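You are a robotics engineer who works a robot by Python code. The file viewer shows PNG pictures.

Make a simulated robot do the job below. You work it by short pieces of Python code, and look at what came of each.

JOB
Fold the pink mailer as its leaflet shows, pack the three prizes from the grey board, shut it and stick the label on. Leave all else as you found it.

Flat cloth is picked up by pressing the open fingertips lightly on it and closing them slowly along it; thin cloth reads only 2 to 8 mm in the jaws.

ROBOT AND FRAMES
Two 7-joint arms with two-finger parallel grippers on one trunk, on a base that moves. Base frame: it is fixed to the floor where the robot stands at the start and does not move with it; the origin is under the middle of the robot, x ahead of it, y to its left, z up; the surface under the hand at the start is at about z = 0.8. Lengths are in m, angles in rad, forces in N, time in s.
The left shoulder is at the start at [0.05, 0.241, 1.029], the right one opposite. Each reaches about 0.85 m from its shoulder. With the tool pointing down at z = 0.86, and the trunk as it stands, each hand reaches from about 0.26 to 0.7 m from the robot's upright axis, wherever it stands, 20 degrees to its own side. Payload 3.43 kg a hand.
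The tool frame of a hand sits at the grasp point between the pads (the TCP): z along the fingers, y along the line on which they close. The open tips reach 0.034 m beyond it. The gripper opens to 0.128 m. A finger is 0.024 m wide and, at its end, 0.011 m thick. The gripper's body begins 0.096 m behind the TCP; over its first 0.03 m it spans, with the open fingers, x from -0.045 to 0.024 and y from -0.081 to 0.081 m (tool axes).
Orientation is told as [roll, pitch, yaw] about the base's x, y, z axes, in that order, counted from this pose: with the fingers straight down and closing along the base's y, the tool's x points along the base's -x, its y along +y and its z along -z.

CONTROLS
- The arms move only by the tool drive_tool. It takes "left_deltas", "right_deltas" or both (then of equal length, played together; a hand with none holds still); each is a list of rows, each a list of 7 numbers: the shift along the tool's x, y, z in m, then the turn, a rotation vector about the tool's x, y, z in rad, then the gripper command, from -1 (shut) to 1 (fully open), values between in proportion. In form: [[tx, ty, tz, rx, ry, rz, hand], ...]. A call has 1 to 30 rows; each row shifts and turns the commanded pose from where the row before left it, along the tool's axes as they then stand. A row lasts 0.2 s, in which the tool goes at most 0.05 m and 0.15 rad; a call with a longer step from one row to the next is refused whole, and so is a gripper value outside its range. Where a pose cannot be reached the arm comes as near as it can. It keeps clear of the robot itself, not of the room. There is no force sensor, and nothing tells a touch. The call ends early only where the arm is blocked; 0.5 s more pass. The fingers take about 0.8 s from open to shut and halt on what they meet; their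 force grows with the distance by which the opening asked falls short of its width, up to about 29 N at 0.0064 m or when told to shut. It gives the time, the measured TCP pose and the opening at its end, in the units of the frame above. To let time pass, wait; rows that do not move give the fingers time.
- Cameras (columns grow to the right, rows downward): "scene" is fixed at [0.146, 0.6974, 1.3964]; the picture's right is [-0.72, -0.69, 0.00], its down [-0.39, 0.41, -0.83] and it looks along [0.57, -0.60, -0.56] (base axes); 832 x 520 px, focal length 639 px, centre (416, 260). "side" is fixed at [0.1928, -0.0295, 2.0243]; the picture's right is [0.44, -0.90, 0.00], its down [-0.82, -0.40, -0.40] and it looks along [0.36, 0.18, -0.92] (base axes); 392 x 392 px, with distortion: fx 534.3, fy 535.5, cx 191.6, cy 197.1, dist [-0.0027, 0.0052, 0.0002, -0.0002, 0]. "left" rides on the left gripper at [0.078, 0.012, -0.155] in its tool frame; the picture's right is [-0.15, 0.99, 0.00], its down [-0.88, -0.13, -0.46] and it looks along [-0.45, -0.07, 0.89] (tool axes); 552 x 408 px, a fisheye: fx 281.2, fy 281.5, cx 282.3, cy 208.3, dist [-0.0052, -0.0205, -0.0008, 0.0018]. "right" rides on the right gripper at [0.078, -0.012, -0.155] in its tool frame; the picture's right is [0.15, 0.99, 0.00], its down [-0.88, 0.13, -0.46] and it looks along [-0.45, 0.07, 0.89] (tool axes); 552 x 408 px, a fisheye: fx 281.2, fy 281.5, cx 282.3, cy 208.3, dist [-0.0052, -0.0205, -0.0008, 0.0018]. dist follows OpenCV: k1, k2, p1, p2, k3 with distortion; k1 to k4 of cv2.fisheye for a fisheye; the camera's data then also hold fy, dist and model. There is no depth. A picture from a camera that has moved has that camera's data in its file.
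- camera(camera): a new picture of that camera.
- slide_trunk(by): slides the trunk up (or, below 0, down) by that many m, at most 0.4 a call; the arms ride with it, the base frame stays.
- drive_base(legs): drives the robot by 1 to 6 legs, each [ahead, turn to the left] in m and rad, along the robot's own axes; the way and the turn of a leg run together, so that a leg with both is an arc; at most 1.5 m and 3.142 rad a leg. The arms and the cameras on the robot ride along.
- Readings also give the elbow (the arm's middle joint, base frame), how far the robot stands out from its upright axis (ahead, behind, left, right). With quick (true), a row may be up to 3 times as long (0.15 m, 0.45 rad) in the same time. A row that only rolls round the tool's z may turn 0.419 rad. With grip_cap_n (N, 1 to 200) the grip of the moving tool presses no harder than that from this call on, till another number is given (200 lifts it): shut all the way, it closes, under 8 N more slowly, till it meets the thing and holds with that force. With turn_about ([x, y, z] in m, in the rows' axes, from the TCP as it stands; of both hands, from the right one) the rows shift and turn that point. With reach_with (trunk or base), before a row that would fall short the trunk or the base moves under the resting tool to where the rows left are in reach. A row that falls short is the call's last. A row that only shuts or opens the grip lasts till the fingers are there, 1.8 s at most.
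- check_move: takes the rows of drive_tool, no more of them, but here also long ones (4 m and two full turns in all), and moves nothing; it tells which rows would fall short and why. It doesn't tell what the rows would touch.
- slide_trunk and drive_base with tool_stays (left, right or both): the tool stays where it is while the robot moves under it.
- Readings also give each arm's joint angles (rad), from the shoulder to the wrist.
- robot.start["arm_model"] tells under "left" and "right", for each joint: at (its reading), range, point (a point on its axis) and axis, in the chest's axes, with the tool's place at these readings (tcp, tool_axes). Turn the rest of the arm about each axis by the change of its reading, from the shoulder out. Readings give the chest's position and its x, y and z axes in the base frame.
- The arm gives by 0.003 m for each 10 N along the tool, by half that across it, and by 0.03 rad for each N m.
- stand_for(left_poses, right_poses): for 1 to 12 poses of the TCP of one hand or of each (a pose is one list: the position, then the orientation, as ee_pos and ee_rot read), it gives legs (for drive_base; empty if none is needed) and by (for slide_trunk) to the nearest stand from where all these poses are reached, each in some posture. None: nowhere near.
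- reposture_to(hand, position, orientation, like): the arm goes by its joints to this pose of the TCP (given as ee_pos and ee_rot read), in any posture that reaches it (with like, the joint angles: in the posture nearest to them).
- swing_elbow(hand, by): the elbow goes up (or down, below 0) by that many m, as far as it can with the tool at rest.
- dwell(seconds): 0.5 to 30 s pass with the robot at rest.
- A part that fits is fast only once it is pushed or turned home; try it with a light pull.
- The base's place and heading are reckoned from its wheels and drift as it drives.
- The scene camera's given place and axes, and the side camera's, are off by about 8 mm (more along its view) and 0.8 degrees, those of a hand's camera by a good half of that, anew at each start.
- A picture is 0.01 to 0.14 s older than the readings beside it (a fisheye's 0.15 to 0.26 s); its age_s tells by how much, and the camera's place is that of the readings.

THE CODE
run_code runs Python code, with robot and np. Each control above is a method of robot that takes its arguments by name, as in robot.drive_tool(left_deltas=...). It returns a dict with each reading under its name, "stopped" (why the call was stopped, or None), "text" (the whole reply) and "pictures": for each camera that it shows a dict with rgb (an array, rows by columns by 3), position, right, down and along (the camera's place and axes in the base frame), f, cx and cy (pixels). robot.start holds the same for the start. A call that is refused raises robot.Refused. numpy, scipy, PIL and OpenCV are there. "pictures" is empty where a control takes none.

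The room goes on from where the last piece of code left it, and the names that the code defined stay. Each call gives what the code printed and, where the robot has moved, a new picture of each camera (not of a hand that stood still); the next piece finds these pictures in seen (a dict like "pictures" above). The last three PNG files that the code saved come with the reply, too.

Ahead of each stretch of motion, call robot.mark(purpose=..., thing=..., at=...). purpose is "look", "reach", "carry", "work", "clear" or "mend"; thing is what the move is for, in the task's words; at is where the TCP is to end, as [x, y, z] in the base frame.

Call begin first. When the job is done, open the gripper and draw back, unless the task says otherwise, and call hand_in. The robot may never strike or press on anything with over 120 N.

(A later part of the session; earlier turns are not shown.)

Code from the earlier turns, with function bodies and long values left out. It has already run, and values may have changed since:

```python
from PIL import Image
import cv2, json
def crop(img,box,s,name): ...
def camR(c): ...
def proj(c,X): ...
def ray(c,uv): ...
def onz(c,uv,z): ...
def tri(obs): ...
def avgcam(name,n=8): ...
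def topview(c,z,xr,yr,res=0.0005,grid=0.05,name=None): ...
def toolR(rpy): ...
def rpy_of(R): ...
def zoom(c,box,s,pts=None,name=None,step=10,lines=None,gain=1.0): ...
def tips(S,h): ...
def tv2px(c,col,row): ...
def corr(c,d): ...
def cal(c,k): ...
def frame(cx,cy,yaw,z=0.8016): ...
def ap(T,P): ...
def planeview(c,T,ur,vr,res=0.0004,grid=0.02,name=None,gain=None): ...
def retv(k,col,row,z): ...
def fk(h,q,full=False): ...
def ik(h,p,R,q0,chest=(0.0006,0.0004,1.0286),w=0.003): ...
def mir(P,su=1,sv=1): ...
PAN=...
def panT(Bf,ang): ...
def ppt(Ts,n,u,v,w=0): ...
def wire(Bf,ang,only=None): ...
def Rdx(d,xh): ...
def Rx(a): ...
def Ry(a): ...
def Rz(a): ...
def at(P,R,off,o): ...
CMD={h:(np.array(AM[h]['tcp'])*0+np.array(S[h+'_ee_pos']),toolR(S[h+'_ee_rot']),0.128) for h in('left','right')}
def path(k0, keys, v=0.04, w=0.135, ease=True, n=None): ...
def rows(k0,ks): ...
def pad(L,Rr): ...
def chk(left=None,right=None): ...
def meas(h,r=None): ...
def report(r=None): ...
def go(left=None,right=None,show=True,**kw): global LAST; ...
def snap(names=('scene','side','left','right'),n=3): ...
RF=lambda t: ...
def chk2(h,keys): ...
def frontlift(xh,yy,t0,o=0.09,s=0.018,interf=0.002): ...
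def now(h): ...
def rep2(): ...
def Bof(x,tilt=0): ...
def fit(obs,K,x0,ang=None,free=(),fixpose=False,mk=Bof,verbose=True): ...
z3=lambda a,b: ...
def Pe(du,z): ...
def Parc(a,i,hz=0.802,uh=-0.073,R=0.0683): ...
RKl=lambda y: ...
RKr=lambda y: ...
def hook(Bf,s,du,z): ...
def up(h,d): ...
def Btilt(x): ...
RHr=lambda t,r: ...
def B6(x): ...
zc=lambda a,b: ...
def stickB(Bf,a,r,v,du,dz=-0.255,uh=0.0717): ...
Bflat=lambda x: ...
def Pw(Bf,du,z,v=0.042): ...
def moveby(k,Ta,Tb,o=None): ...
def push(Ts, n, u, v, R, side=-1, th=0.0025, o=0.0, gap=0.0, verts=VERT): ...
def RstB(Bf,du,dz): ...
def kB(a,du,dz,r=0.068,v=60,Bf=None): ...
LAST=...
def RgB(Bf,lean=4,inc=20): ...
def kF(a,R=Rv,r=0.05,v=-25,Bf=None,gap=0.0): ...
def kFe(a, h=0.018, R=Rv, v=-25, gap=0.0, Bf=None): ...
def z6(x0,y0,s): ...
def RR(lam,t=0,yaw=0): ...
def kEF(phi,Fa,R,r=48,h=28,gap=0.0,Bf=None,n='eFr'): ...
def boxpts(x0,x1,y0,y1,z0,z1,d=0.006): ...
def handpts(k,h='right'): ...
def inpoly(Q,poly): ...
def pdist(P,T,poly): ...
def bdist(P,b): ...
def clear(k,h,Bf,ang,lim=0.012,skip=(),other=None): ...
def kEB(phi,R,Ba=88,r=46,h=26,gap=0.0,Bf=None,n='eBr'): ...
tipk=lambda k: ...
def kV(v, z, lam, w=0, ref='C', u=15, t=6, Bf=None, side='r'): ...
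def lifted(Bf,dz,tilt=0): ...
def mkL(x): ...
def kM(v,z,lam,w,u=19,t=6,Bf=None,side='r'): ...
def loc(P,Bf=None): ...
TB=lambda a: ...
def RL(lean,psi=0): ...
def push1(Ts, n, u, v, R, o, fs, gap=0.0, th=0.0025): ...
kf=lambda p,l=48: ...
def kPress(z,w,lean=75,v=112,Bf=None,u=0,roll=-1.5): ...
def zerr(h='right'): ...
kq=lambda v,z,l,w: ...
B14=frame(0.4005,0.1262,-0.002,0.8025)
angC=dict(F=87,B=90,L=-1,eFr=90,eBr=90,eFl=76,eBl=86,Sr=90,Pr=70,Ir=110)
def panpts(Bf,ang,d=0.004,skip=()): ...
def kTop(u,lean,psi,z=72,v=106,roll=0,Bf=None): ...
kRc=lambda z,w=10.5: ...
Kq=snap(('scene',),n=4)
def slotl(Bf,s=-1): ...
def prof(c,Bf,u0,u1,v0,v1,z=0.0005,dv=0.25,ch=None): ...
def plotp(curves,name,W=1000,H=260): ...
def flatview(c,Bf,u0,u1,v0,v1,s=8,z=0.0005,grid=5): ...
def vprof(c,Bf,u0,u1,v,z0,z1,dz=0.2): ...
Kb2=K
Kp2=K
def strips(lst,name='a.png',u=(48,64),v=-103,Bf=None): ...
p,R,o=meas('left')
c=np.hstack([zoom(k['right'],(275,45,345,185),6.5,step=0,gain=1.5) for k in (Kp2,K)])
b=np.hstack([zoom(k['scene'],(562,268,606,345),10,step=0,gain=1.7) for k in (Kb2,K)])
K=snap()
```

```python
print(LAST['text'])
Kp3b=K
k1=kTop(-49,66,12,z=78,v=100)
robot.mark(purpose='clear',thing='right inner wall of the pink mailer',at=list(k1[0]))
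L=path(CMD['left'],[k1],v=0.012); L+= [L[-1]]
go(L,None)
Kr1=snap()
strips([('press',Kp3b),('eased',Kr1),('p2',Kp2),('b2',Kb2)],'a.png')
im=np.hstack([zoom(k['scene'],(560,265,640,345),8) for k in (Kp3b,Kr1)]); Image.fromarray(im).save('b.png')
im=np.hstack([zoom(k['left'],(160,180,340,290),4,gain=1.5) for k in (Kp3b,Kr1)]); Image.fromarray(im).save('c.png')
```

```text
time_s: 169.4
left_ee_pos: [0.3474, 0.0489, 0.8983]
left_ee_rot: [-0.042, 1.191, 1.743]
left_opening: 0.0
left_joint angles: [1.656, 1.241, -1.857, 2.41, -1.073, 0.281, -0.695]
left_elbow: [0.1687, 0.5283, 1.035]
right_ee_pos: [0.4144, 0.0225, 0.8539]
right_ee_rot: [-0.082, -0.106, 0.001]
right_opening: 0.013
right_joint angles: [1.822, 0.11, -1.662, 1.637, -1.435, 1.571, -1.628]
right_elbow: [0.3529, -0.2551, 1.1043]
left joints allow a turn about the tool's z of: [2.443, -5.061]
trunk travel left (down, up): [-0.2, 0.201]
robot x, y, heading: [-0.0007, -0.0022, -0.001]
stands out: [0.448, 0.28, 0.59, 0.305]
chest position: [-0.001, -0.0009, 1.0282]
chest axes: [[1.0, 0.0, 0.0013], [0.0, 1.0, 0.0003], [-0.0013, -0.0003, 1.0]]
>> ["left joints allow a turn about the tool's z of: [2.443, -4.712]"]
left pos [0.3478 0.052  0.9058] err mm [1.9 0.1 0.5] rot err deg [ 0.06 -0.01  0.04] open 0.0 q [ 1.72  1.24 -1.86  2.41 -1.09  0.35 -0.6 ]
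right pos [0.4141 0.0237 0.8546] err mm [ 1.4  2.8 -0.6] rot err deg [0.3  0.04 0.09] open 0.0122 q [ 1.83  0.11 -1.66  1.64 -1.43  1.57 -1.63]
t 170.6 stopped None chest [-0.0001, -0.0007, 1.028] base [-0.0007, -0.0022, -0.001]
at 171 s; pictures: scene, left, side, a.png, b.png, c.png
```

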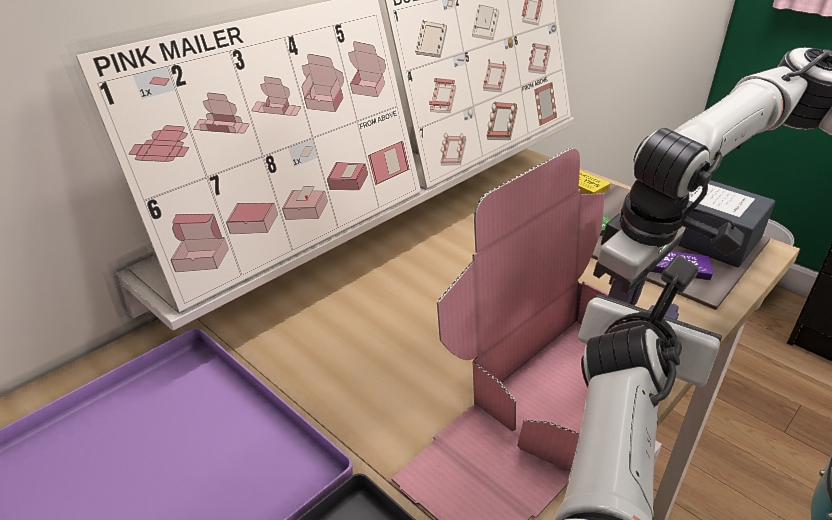

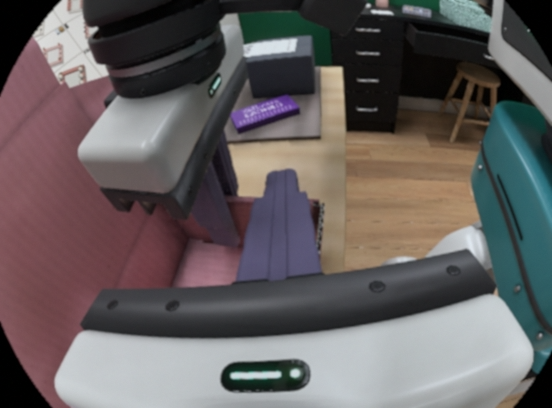

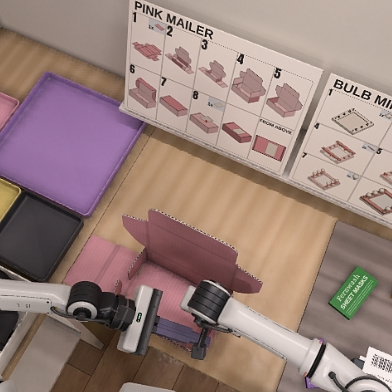

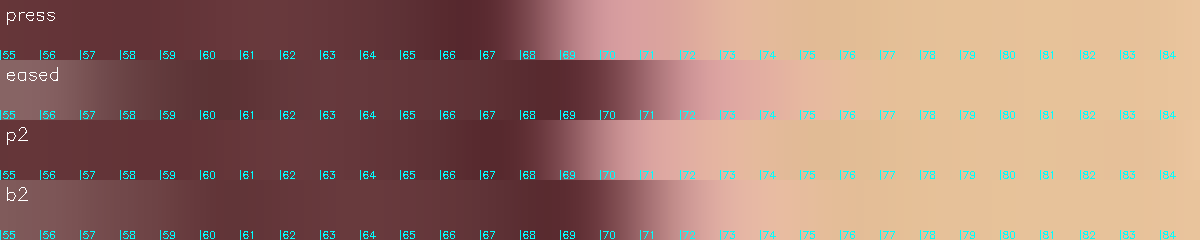

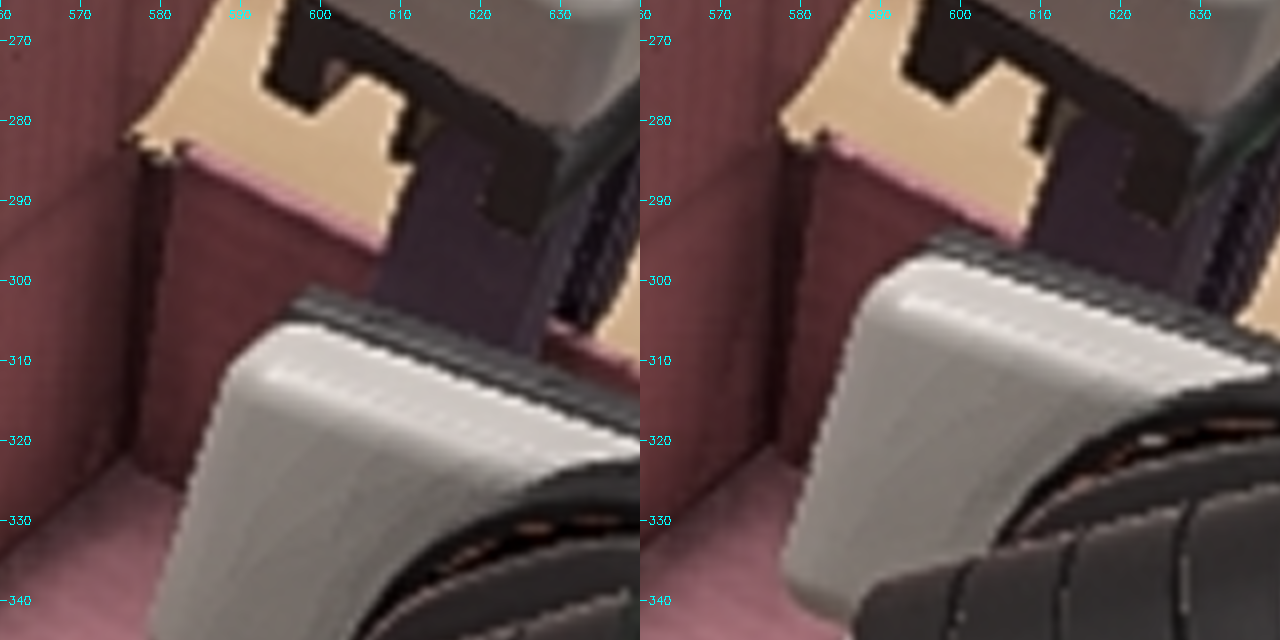

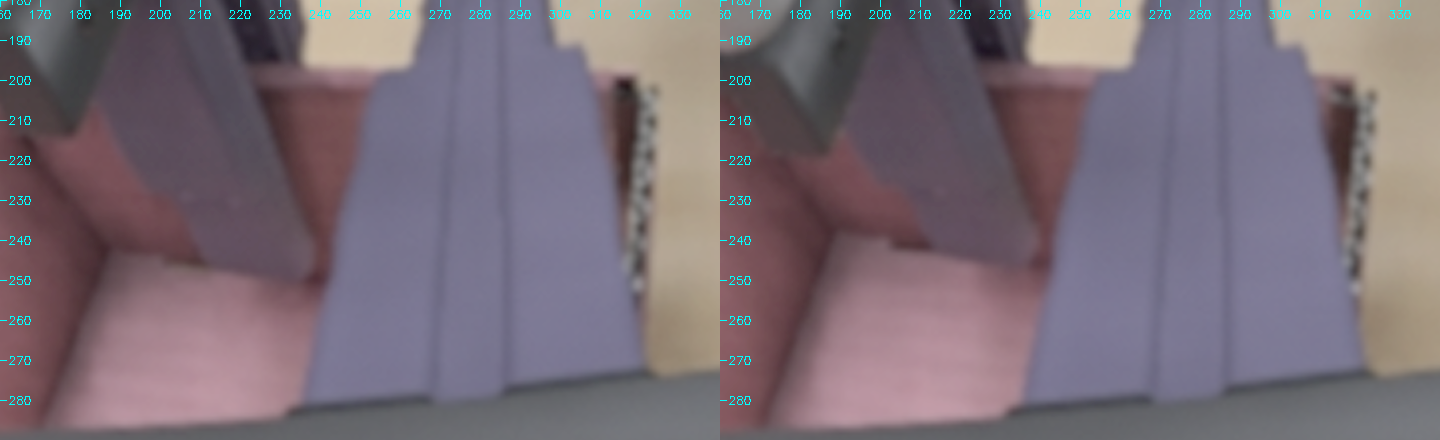

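```python
Kr1=snap(n=8)
def rect(c,Bf,v,u0,u1,z0,z1,s=16,gain=1.5):
    us=np.arange(u1,u0,-1/s); zs=np.arange(z1,z0,-1/s); U,Z=np.meshgrid(us,zs)
    P=ap(Bf,np.c_[U.ravel(),np.full(U.size,v),Z.ravel()]/1000); q=proj(c,P).astype(np.float32).reshape(*U.shape,2)
    im=cv2.remap(c['rgb'].astype(np.float32),q[...,0],q[...,1],cv2.INTER_CUBIC); im=np.clip(255*(np.clip(im,0,255)/255.)**(1/gain),0,255).astype(np.uint8)
    for z in range(int(np.ceil(z0/2)*2),int(z1),2): cv2.line(im,(0,int((z1-z)*s)),(8,int((z1-z)*s)),(0,255,255),1); cv2.putText(im,str(z),(10,int((z1-z)*s)+4),0,0.35,(0,255,255),1)
    for u in range(int(np.ceil(u0/10)*10),int(u1),10): cv2.putText(im,str(u),(int((u1-u)*s)-8,12),0,0.4,(0,255,255),1)
    return im
ims=[rect(k['left'],B14,-103,-5,80,-10,12) for k in (Kp3b,Kr1)]
Image.fromarray(np.vstack(ims)).save('a.png')
ims=[zoom(k['left'],(175,228,245,260),18,gain=1.5) for k in (Kp3b,Kr1)]
Image.fromarray(np.vstack(ims)).save('b.png')
ims=[zoom(k['right'],(270,40,340,110),10,gain=1.3) for k in (Kp3b,Kr1)]
Image.fromarray(np.hstack(ims)).save('c.png')
```

```text
at 171 s; pictures: a.png, b.png, c.png
```

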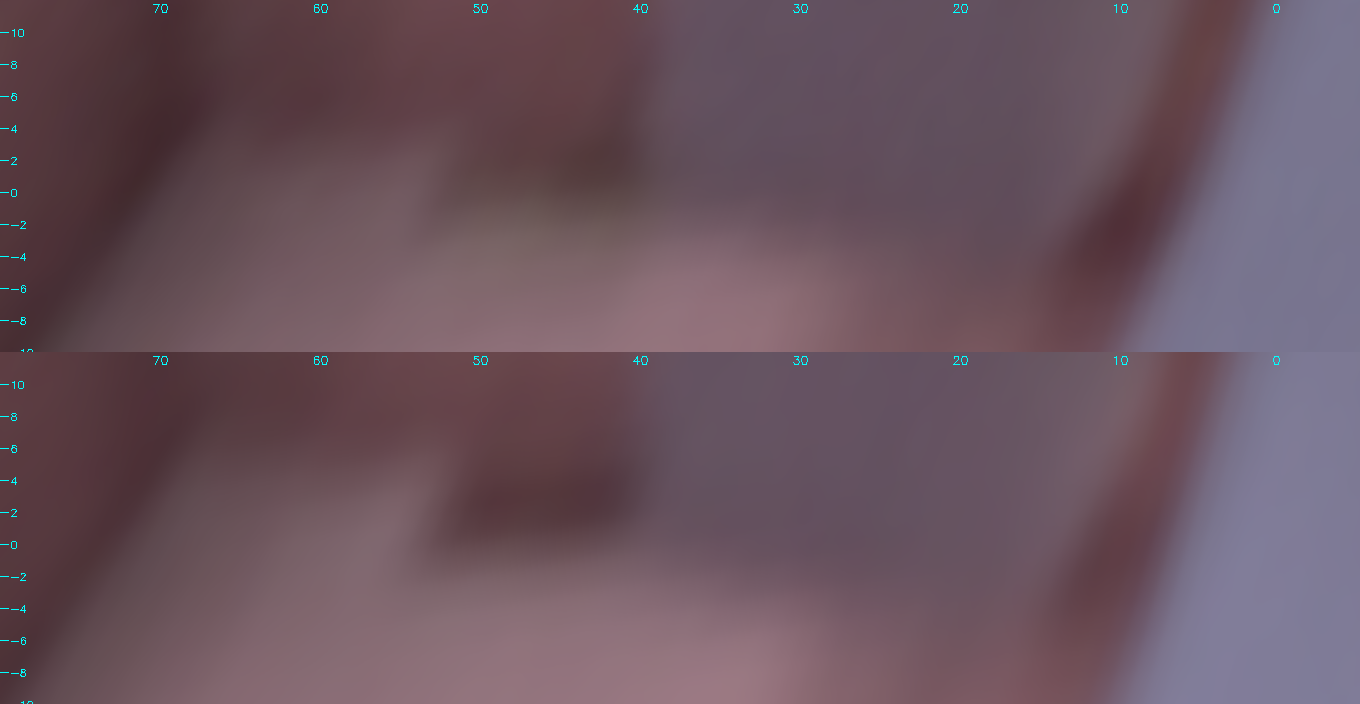

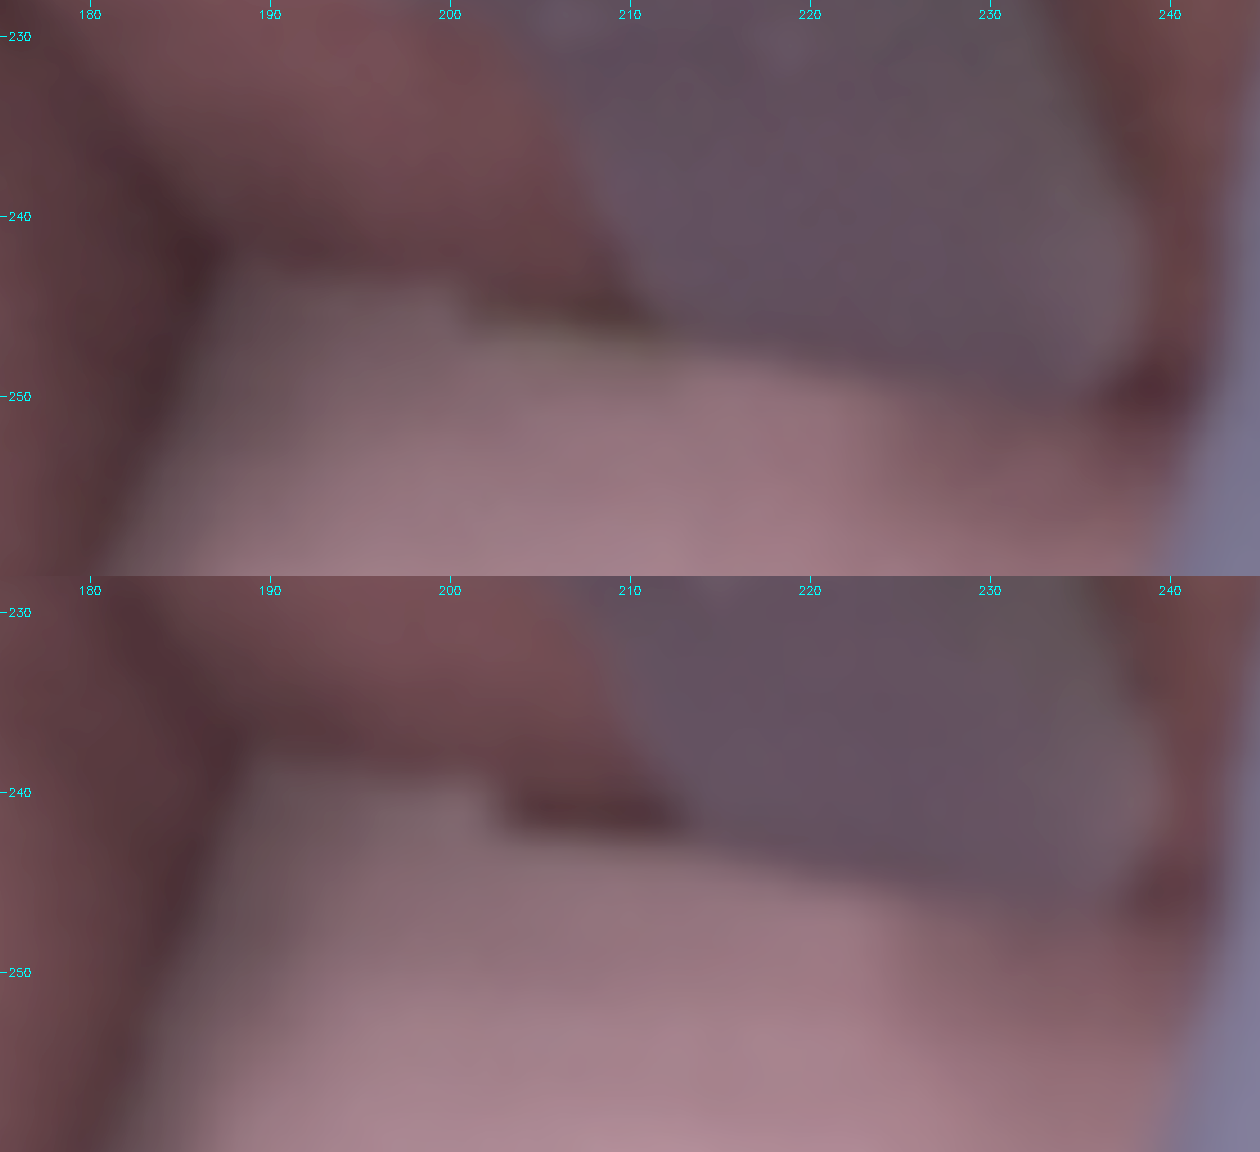

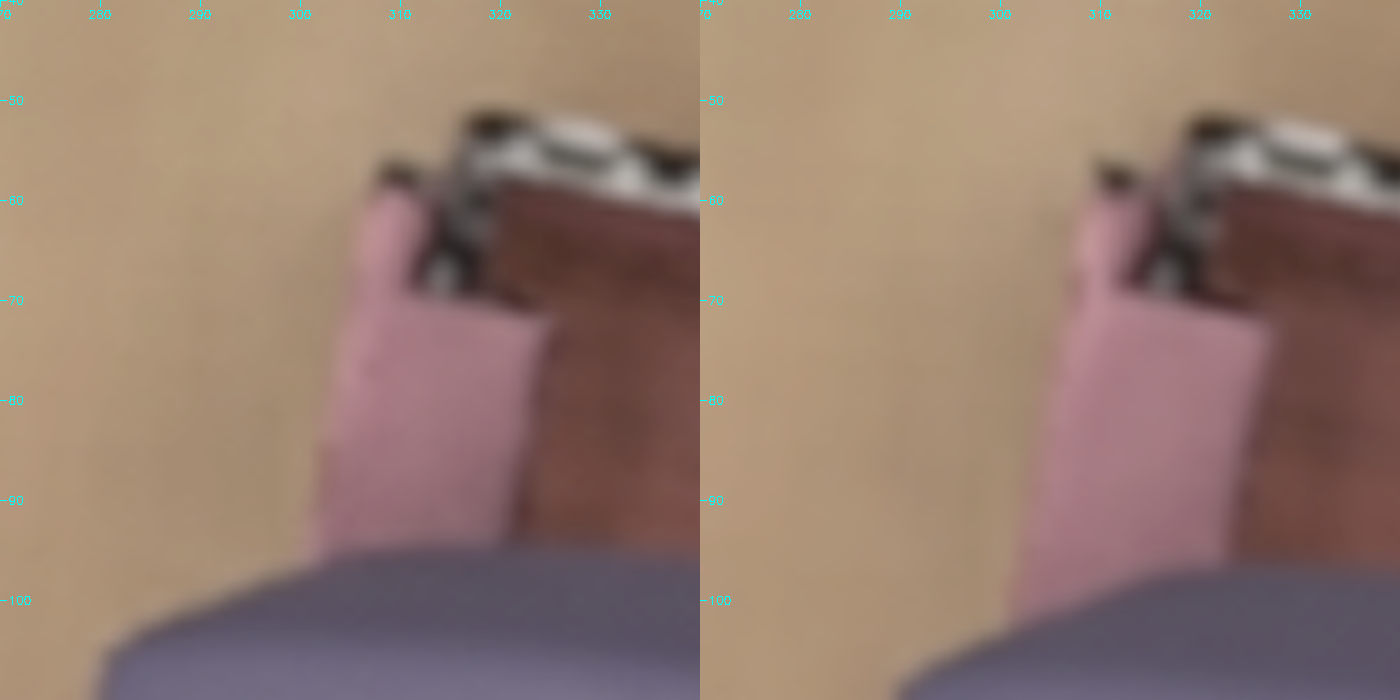

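```python
k1=kTop(-49,66,12,z=67.5,v=100)
k2=kRc(19,26)
robot.mark(purpose='work',thing='right inner wall of the pink mailer',at=list(k1[0]))
L=path(CMD['left'],[k1],n=2,ease=False); L+=[L[-1]]*4
R=[CMD['right']]*3+[k2]*3
go(L,R)
Kr2=snap(n=6)
strips([('press',Kp3b),('eased',Kr1),('open',Kr2)],'a.png')
ims=[zoom(k['left'],(165,180,265,270),7,gain=1.5) for k in (Kr1,Kr2)]
Image.fromarray(np.hstack(ims)).save('b.png')
im=np.hstack([zoom(k['scene'],(560,265,640,345),8) for k in (Kr1,Kr2)]); Image.fromarray(im).save('c.png')
```

```text
>> ["left joints allow a turn about the tool's z of: [2.443, -4.887]", "right joints allow a turn about the tool's z of: [5.061, -1.396]"]
left pos [0.3462 0.0523 0.8971] err mm [0.3 0.4 2.3] rot err deg [-0.43 -0.19  0.14] open 0.0 q [ 1.69  1.25 -1.86  2.41 -1.09  0.33 -0.64]
right pos [0.4138 0.0223 0.8538] err mm [ 1.1  1.4 -1.4] rot err deg [ 0.07 -0.07  0.01] open 0.0261 q [ 1.83  0.11 -1.66  1.63 -1.43  1.58 -1.62]
t 172.2 stopped None chest [-0.0004, -0.0007, 1.0281] base [-0.0007, -0.0022, -0.001]
at 172 s; pictures: scene, right, left, side, a.png, b.png, c.png
```

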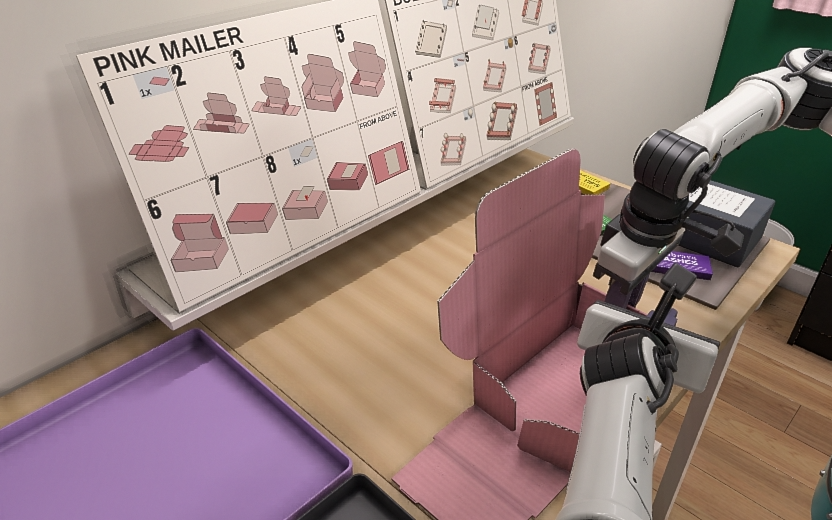

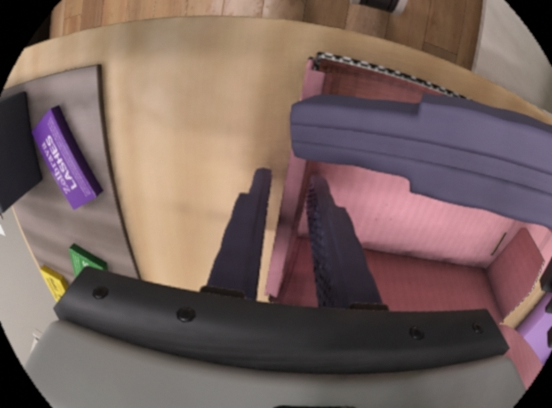

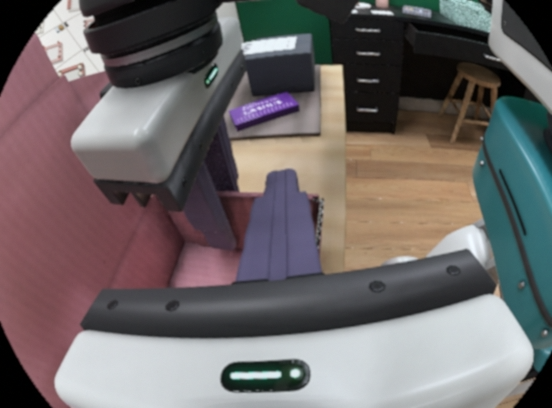

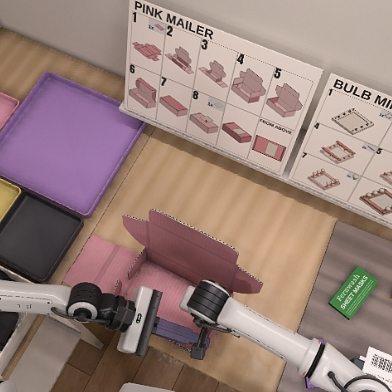

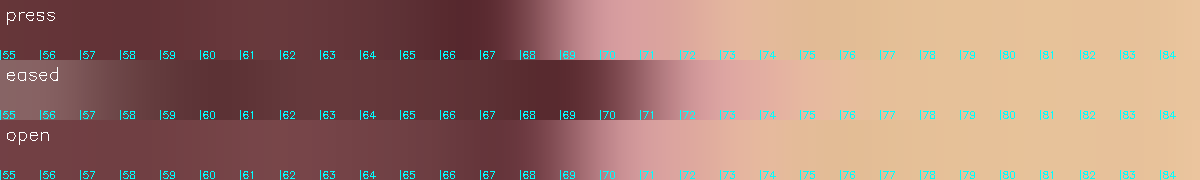

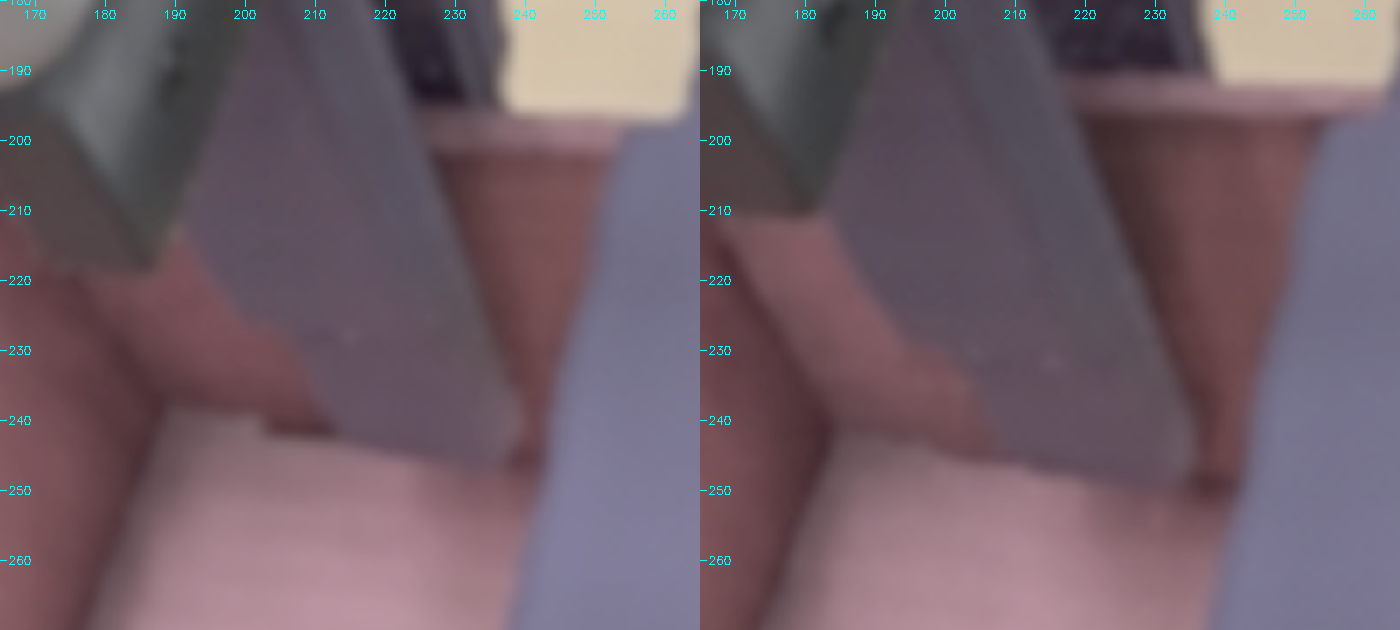

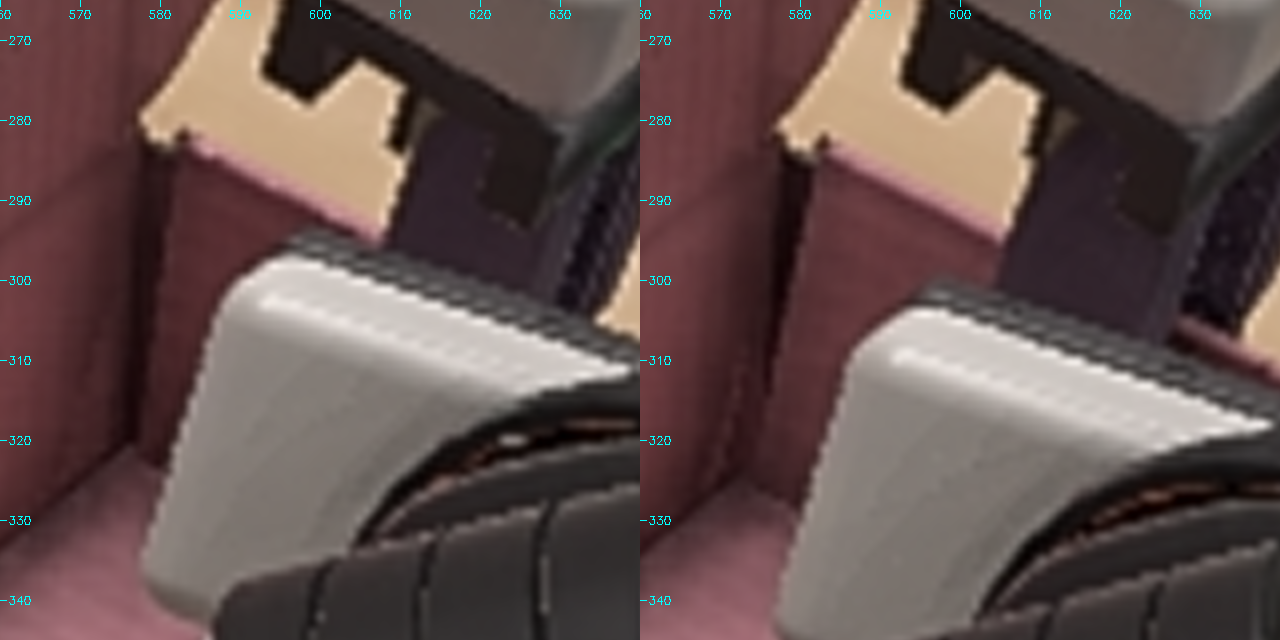

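```python
K=Kr2
ang={'F':86,'B':83,'L':3,'eFr':90,'eBr':90,'eFl':76,'eBl':87,'Sr':90,'Pr':70,'Ir':100}
zoom(K['scene'],(430,335,600,490),7,name='a.png',gain=1.2)
zoom(K['scene'],(430,335,600,490),7,name='b.png',lines=wire(B14,ang),gain=1.2)
zoom(K['right'],(440,190,552,340),7,name='c.png',gain=1.2)
```

```text
at 172 s; pictures: a.png, b.png, c.png
```

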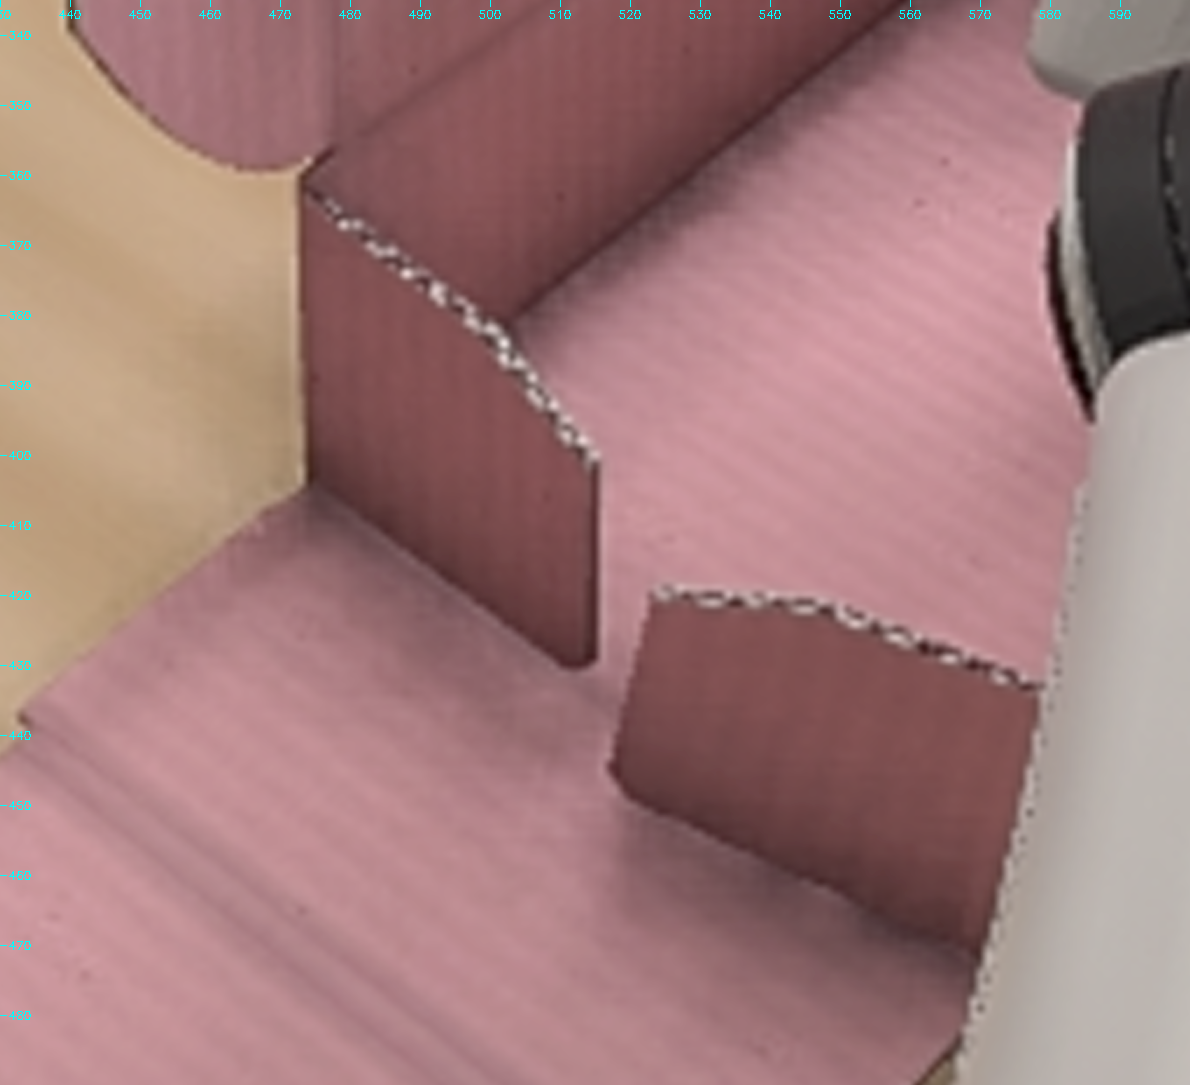

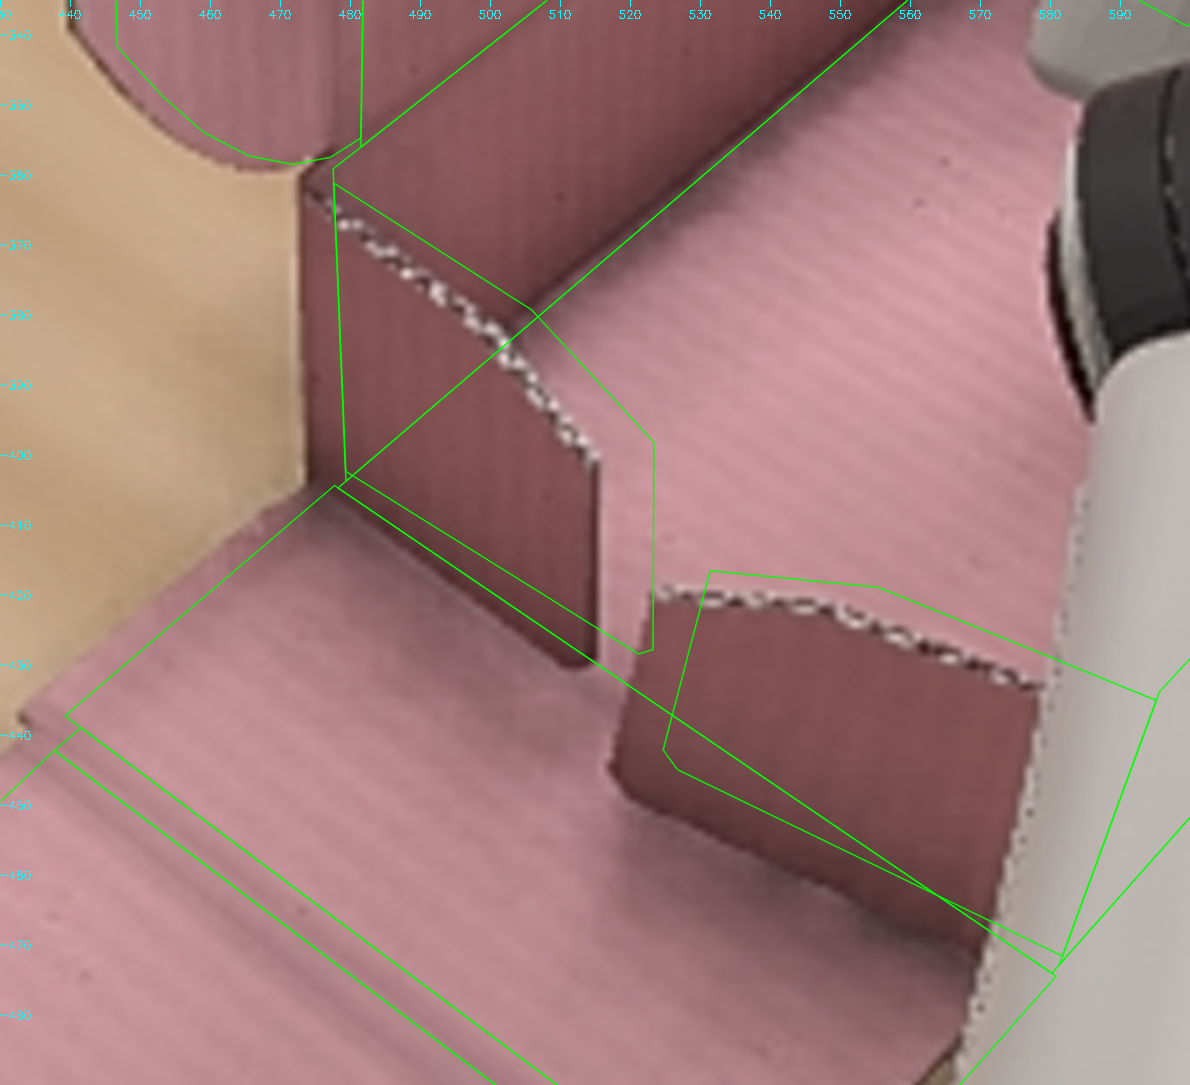

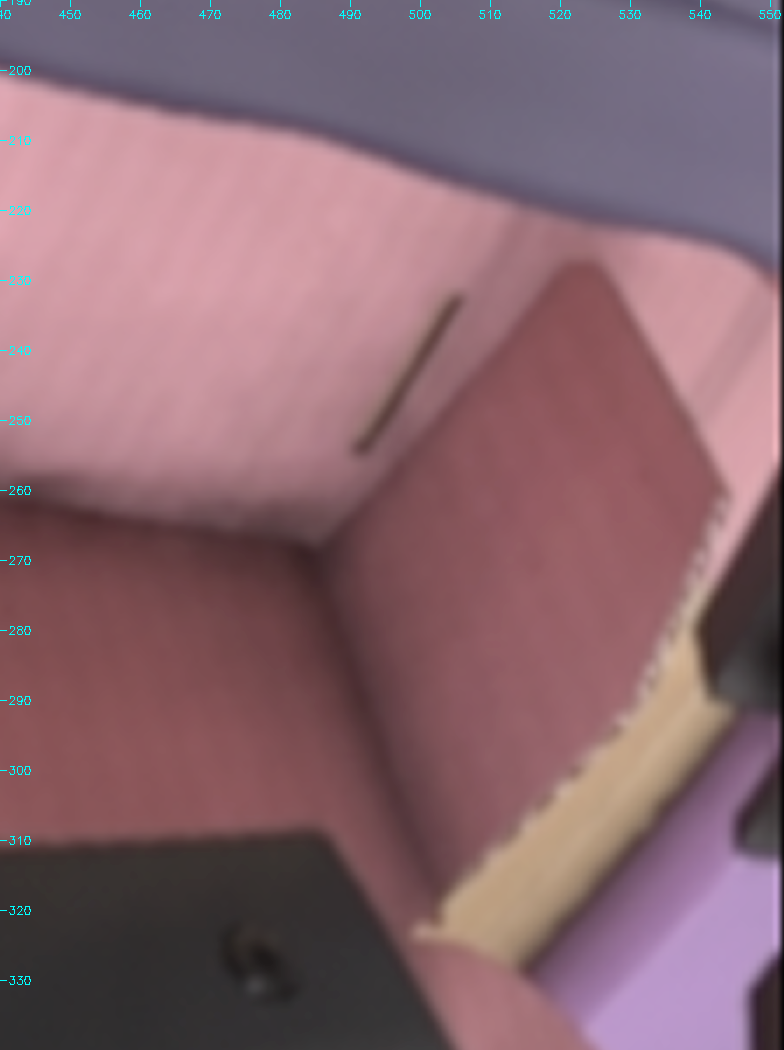

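```python
zoom(K['side'],(60,200,280,340),6,name='a.png',gain=1.2)
zoom(K['scene'],(380,420,560,520),7,name='b.png',gain=1.2)
zoom(K['scene'],(430,140,620,330),6,name='c.png',gain=1.2)
```

```text
at 172 s; pictures: a.png, b.png, c.png
```

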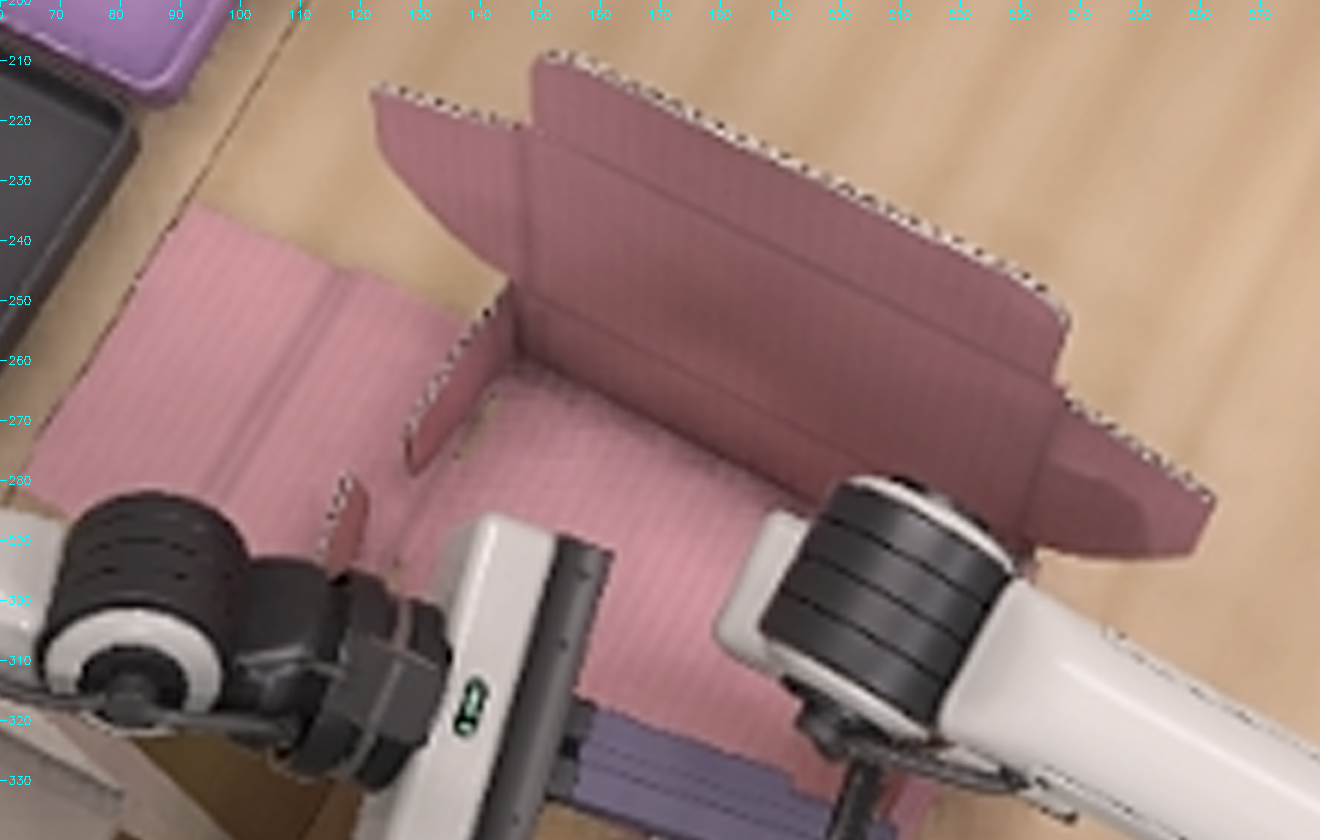

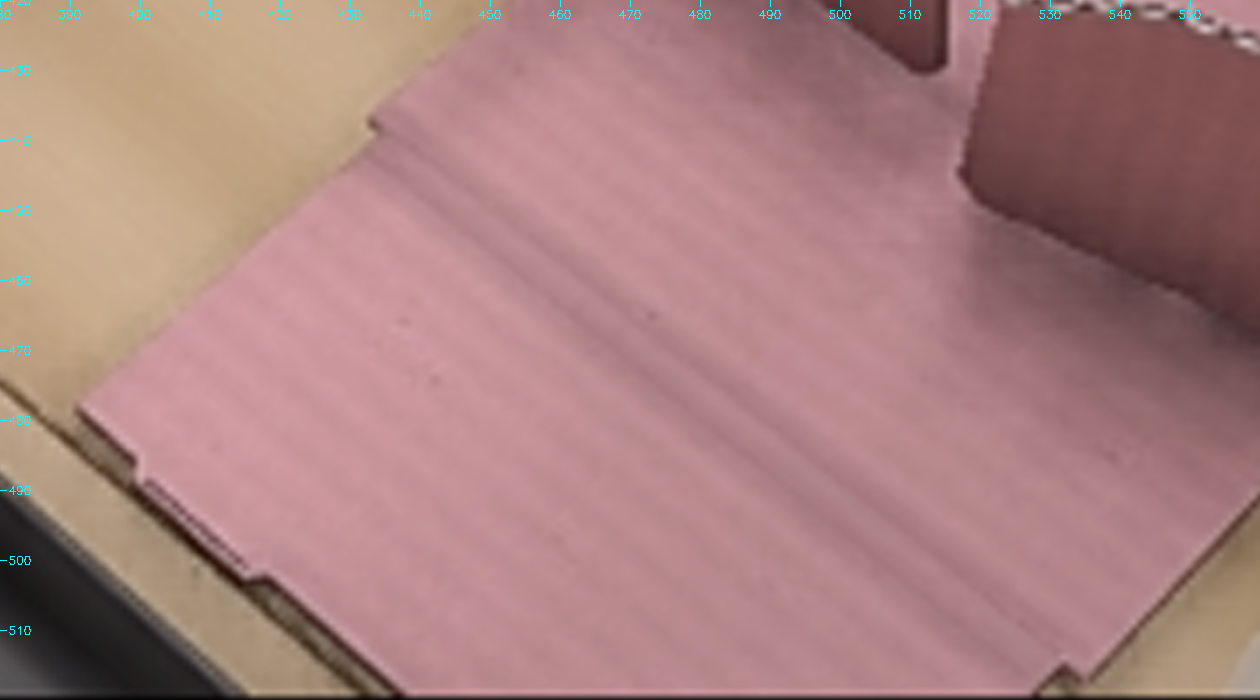

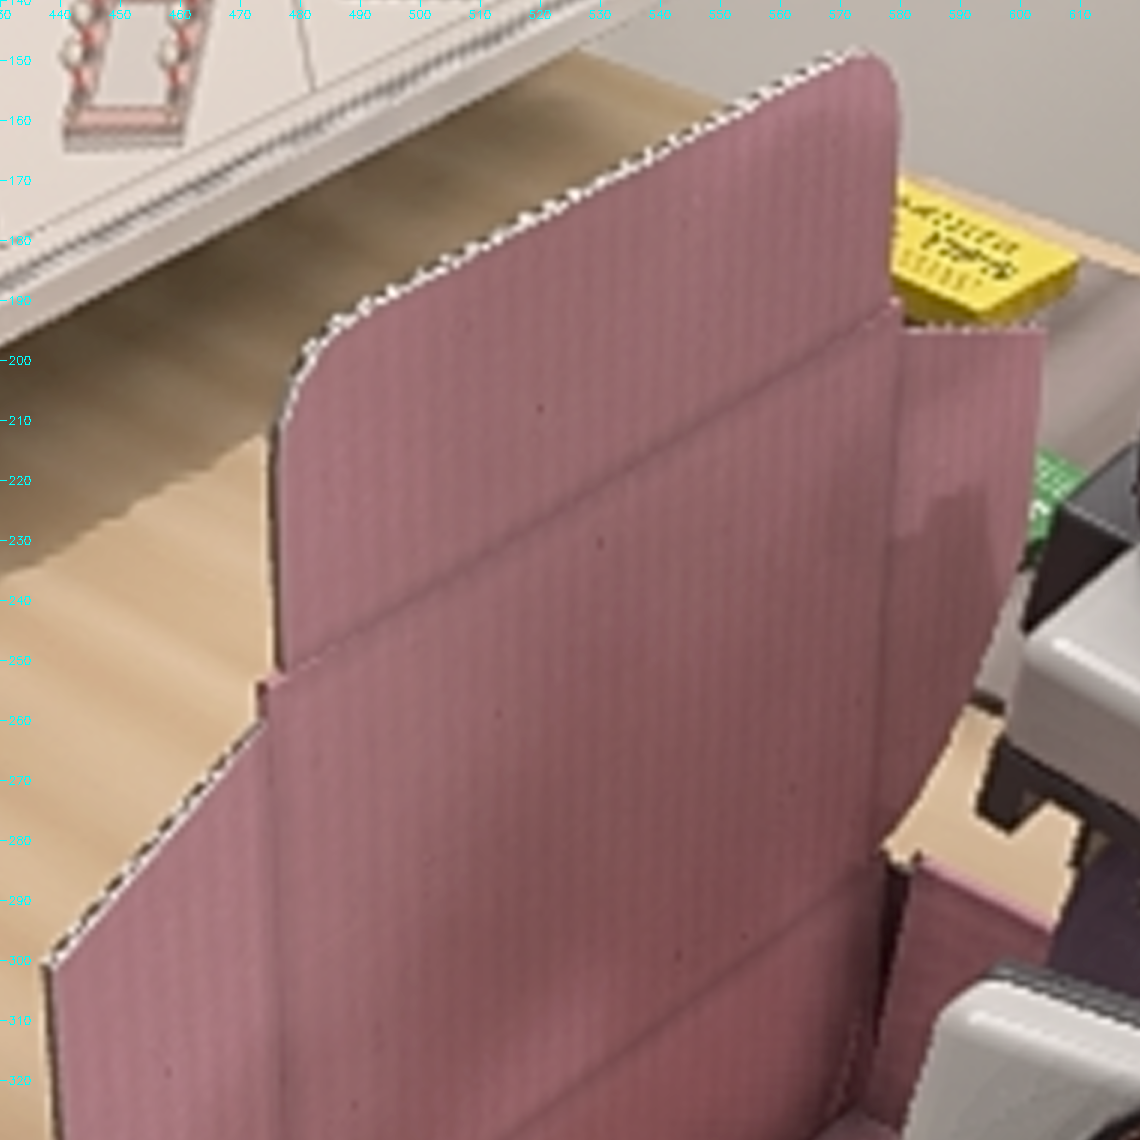

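```python
sa=z6(430,335,7); sb=z6(380,420,7); sc=z6(430,140,6); sd=z6(60,200,6)
obs=[('scene','B',141,109.3,sa(308,176)),('scene','eBl',135,152,sa(500,335)),('scene','eBl',122,177,sa(594,457)),('scene','eBl',77,177,sa(594,658)),
('scene','Sl',72.5,181.5,sb(370,124)),('scene','Sl',-72.5,181.5,sb(1085,684)),('scene','Il',66,254.5,sb(78,411)),
('scene','eFl',-122,177,sa(654,593)),('scene','eFl',-135,152,sa(835,608)),('scene','eFl',-77,177,sa(612,766)),
('scene','Wl',252,162,sc(48,962)),('scene','Wr',252,-162,sc(1046,328)),('scene','L',280,102,sc(264,682)),('scene','L',280,-102,sc(898,300)),('scene','B',141,-109.3,sc(884,852)),('scene','Sr',72.5,-181.5,sc(918,855)),
('side','Il',66,254.5,sd(197,205)),('side','Il',-66,254.5,sd(17,487)),('side','Sl',72.5,181.5,sd(357,267)),('side','Wl',252,162,sd(373,90)),('side','Wr',252,-162,sd(1215,497)),('side','eBl',122,177,sd(408,432)),('side','eFl',-122,177,sd(349,477)),
('right','eBl',122,177,(544,260)),('right','eBl',77,177,(525.5,226.5)),('right','F',-140,-109.3,(317,53.5))]
x,a=fit(obs,K,[0.403,0.129,-0.01],ang,free=('F','B','L','eFl','eBl','Sr','Sl'),mk=Bflat)
B15=Bflat(x); ang15=a
zoom(K['scene'],(380,140,680,520),3.2,name='a.png',lines=wire(B15,a),gain=1.2,step=20)
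zoom(K['right'],(230,30,552,340),3.5,name='b.png',lines=wire(B15,a),gain=1.2,step=20)
print(ap(B15,[0.016,-0.1082,0.019]),ap(B14,[0.016,-0.1082,0.019]))
```

```text
pose [ 0.4038  0.1311 -0.0159] {'F': np.float64(85.7), 'B': np.float64(84.5), 'L': np.float64(-0.9), 'eFl': np.float64(72.4), 'eBl': np.float64(84.2), 'Sr': np.float64(89.7), 'Sl': np.float64(-1.1)} res [-0.6, -0.8, -1.5, -1.5, 1.3, 1.0, 0.6, 1.5, 0.4, -0.6, 0.9, -0.9, 0.2, 0.7, 0.2, -0.5, -1.3, -0.9, -0.4, 0.3, -0.6, 0.0, -0.3, -1.6, 0.5, 0.0, 0.6, -1.1, -0.0, -1.7, -0.9, -1.7, -0.5, -0.1, -0.1, 0.7, 0.3, 0.3, -0.5, -0.9, 1.1, 1.0, -0.3, 1.4, -0.3, -0.6, 0.7, 0.1, -0.1, -0.3, 2.6, -0.4]
[0.41806738 0.02270053 0.8215    ] [0.41628357 0.01796822 0.8215    ]
at 172 s; pictures: a.png, b.png
```

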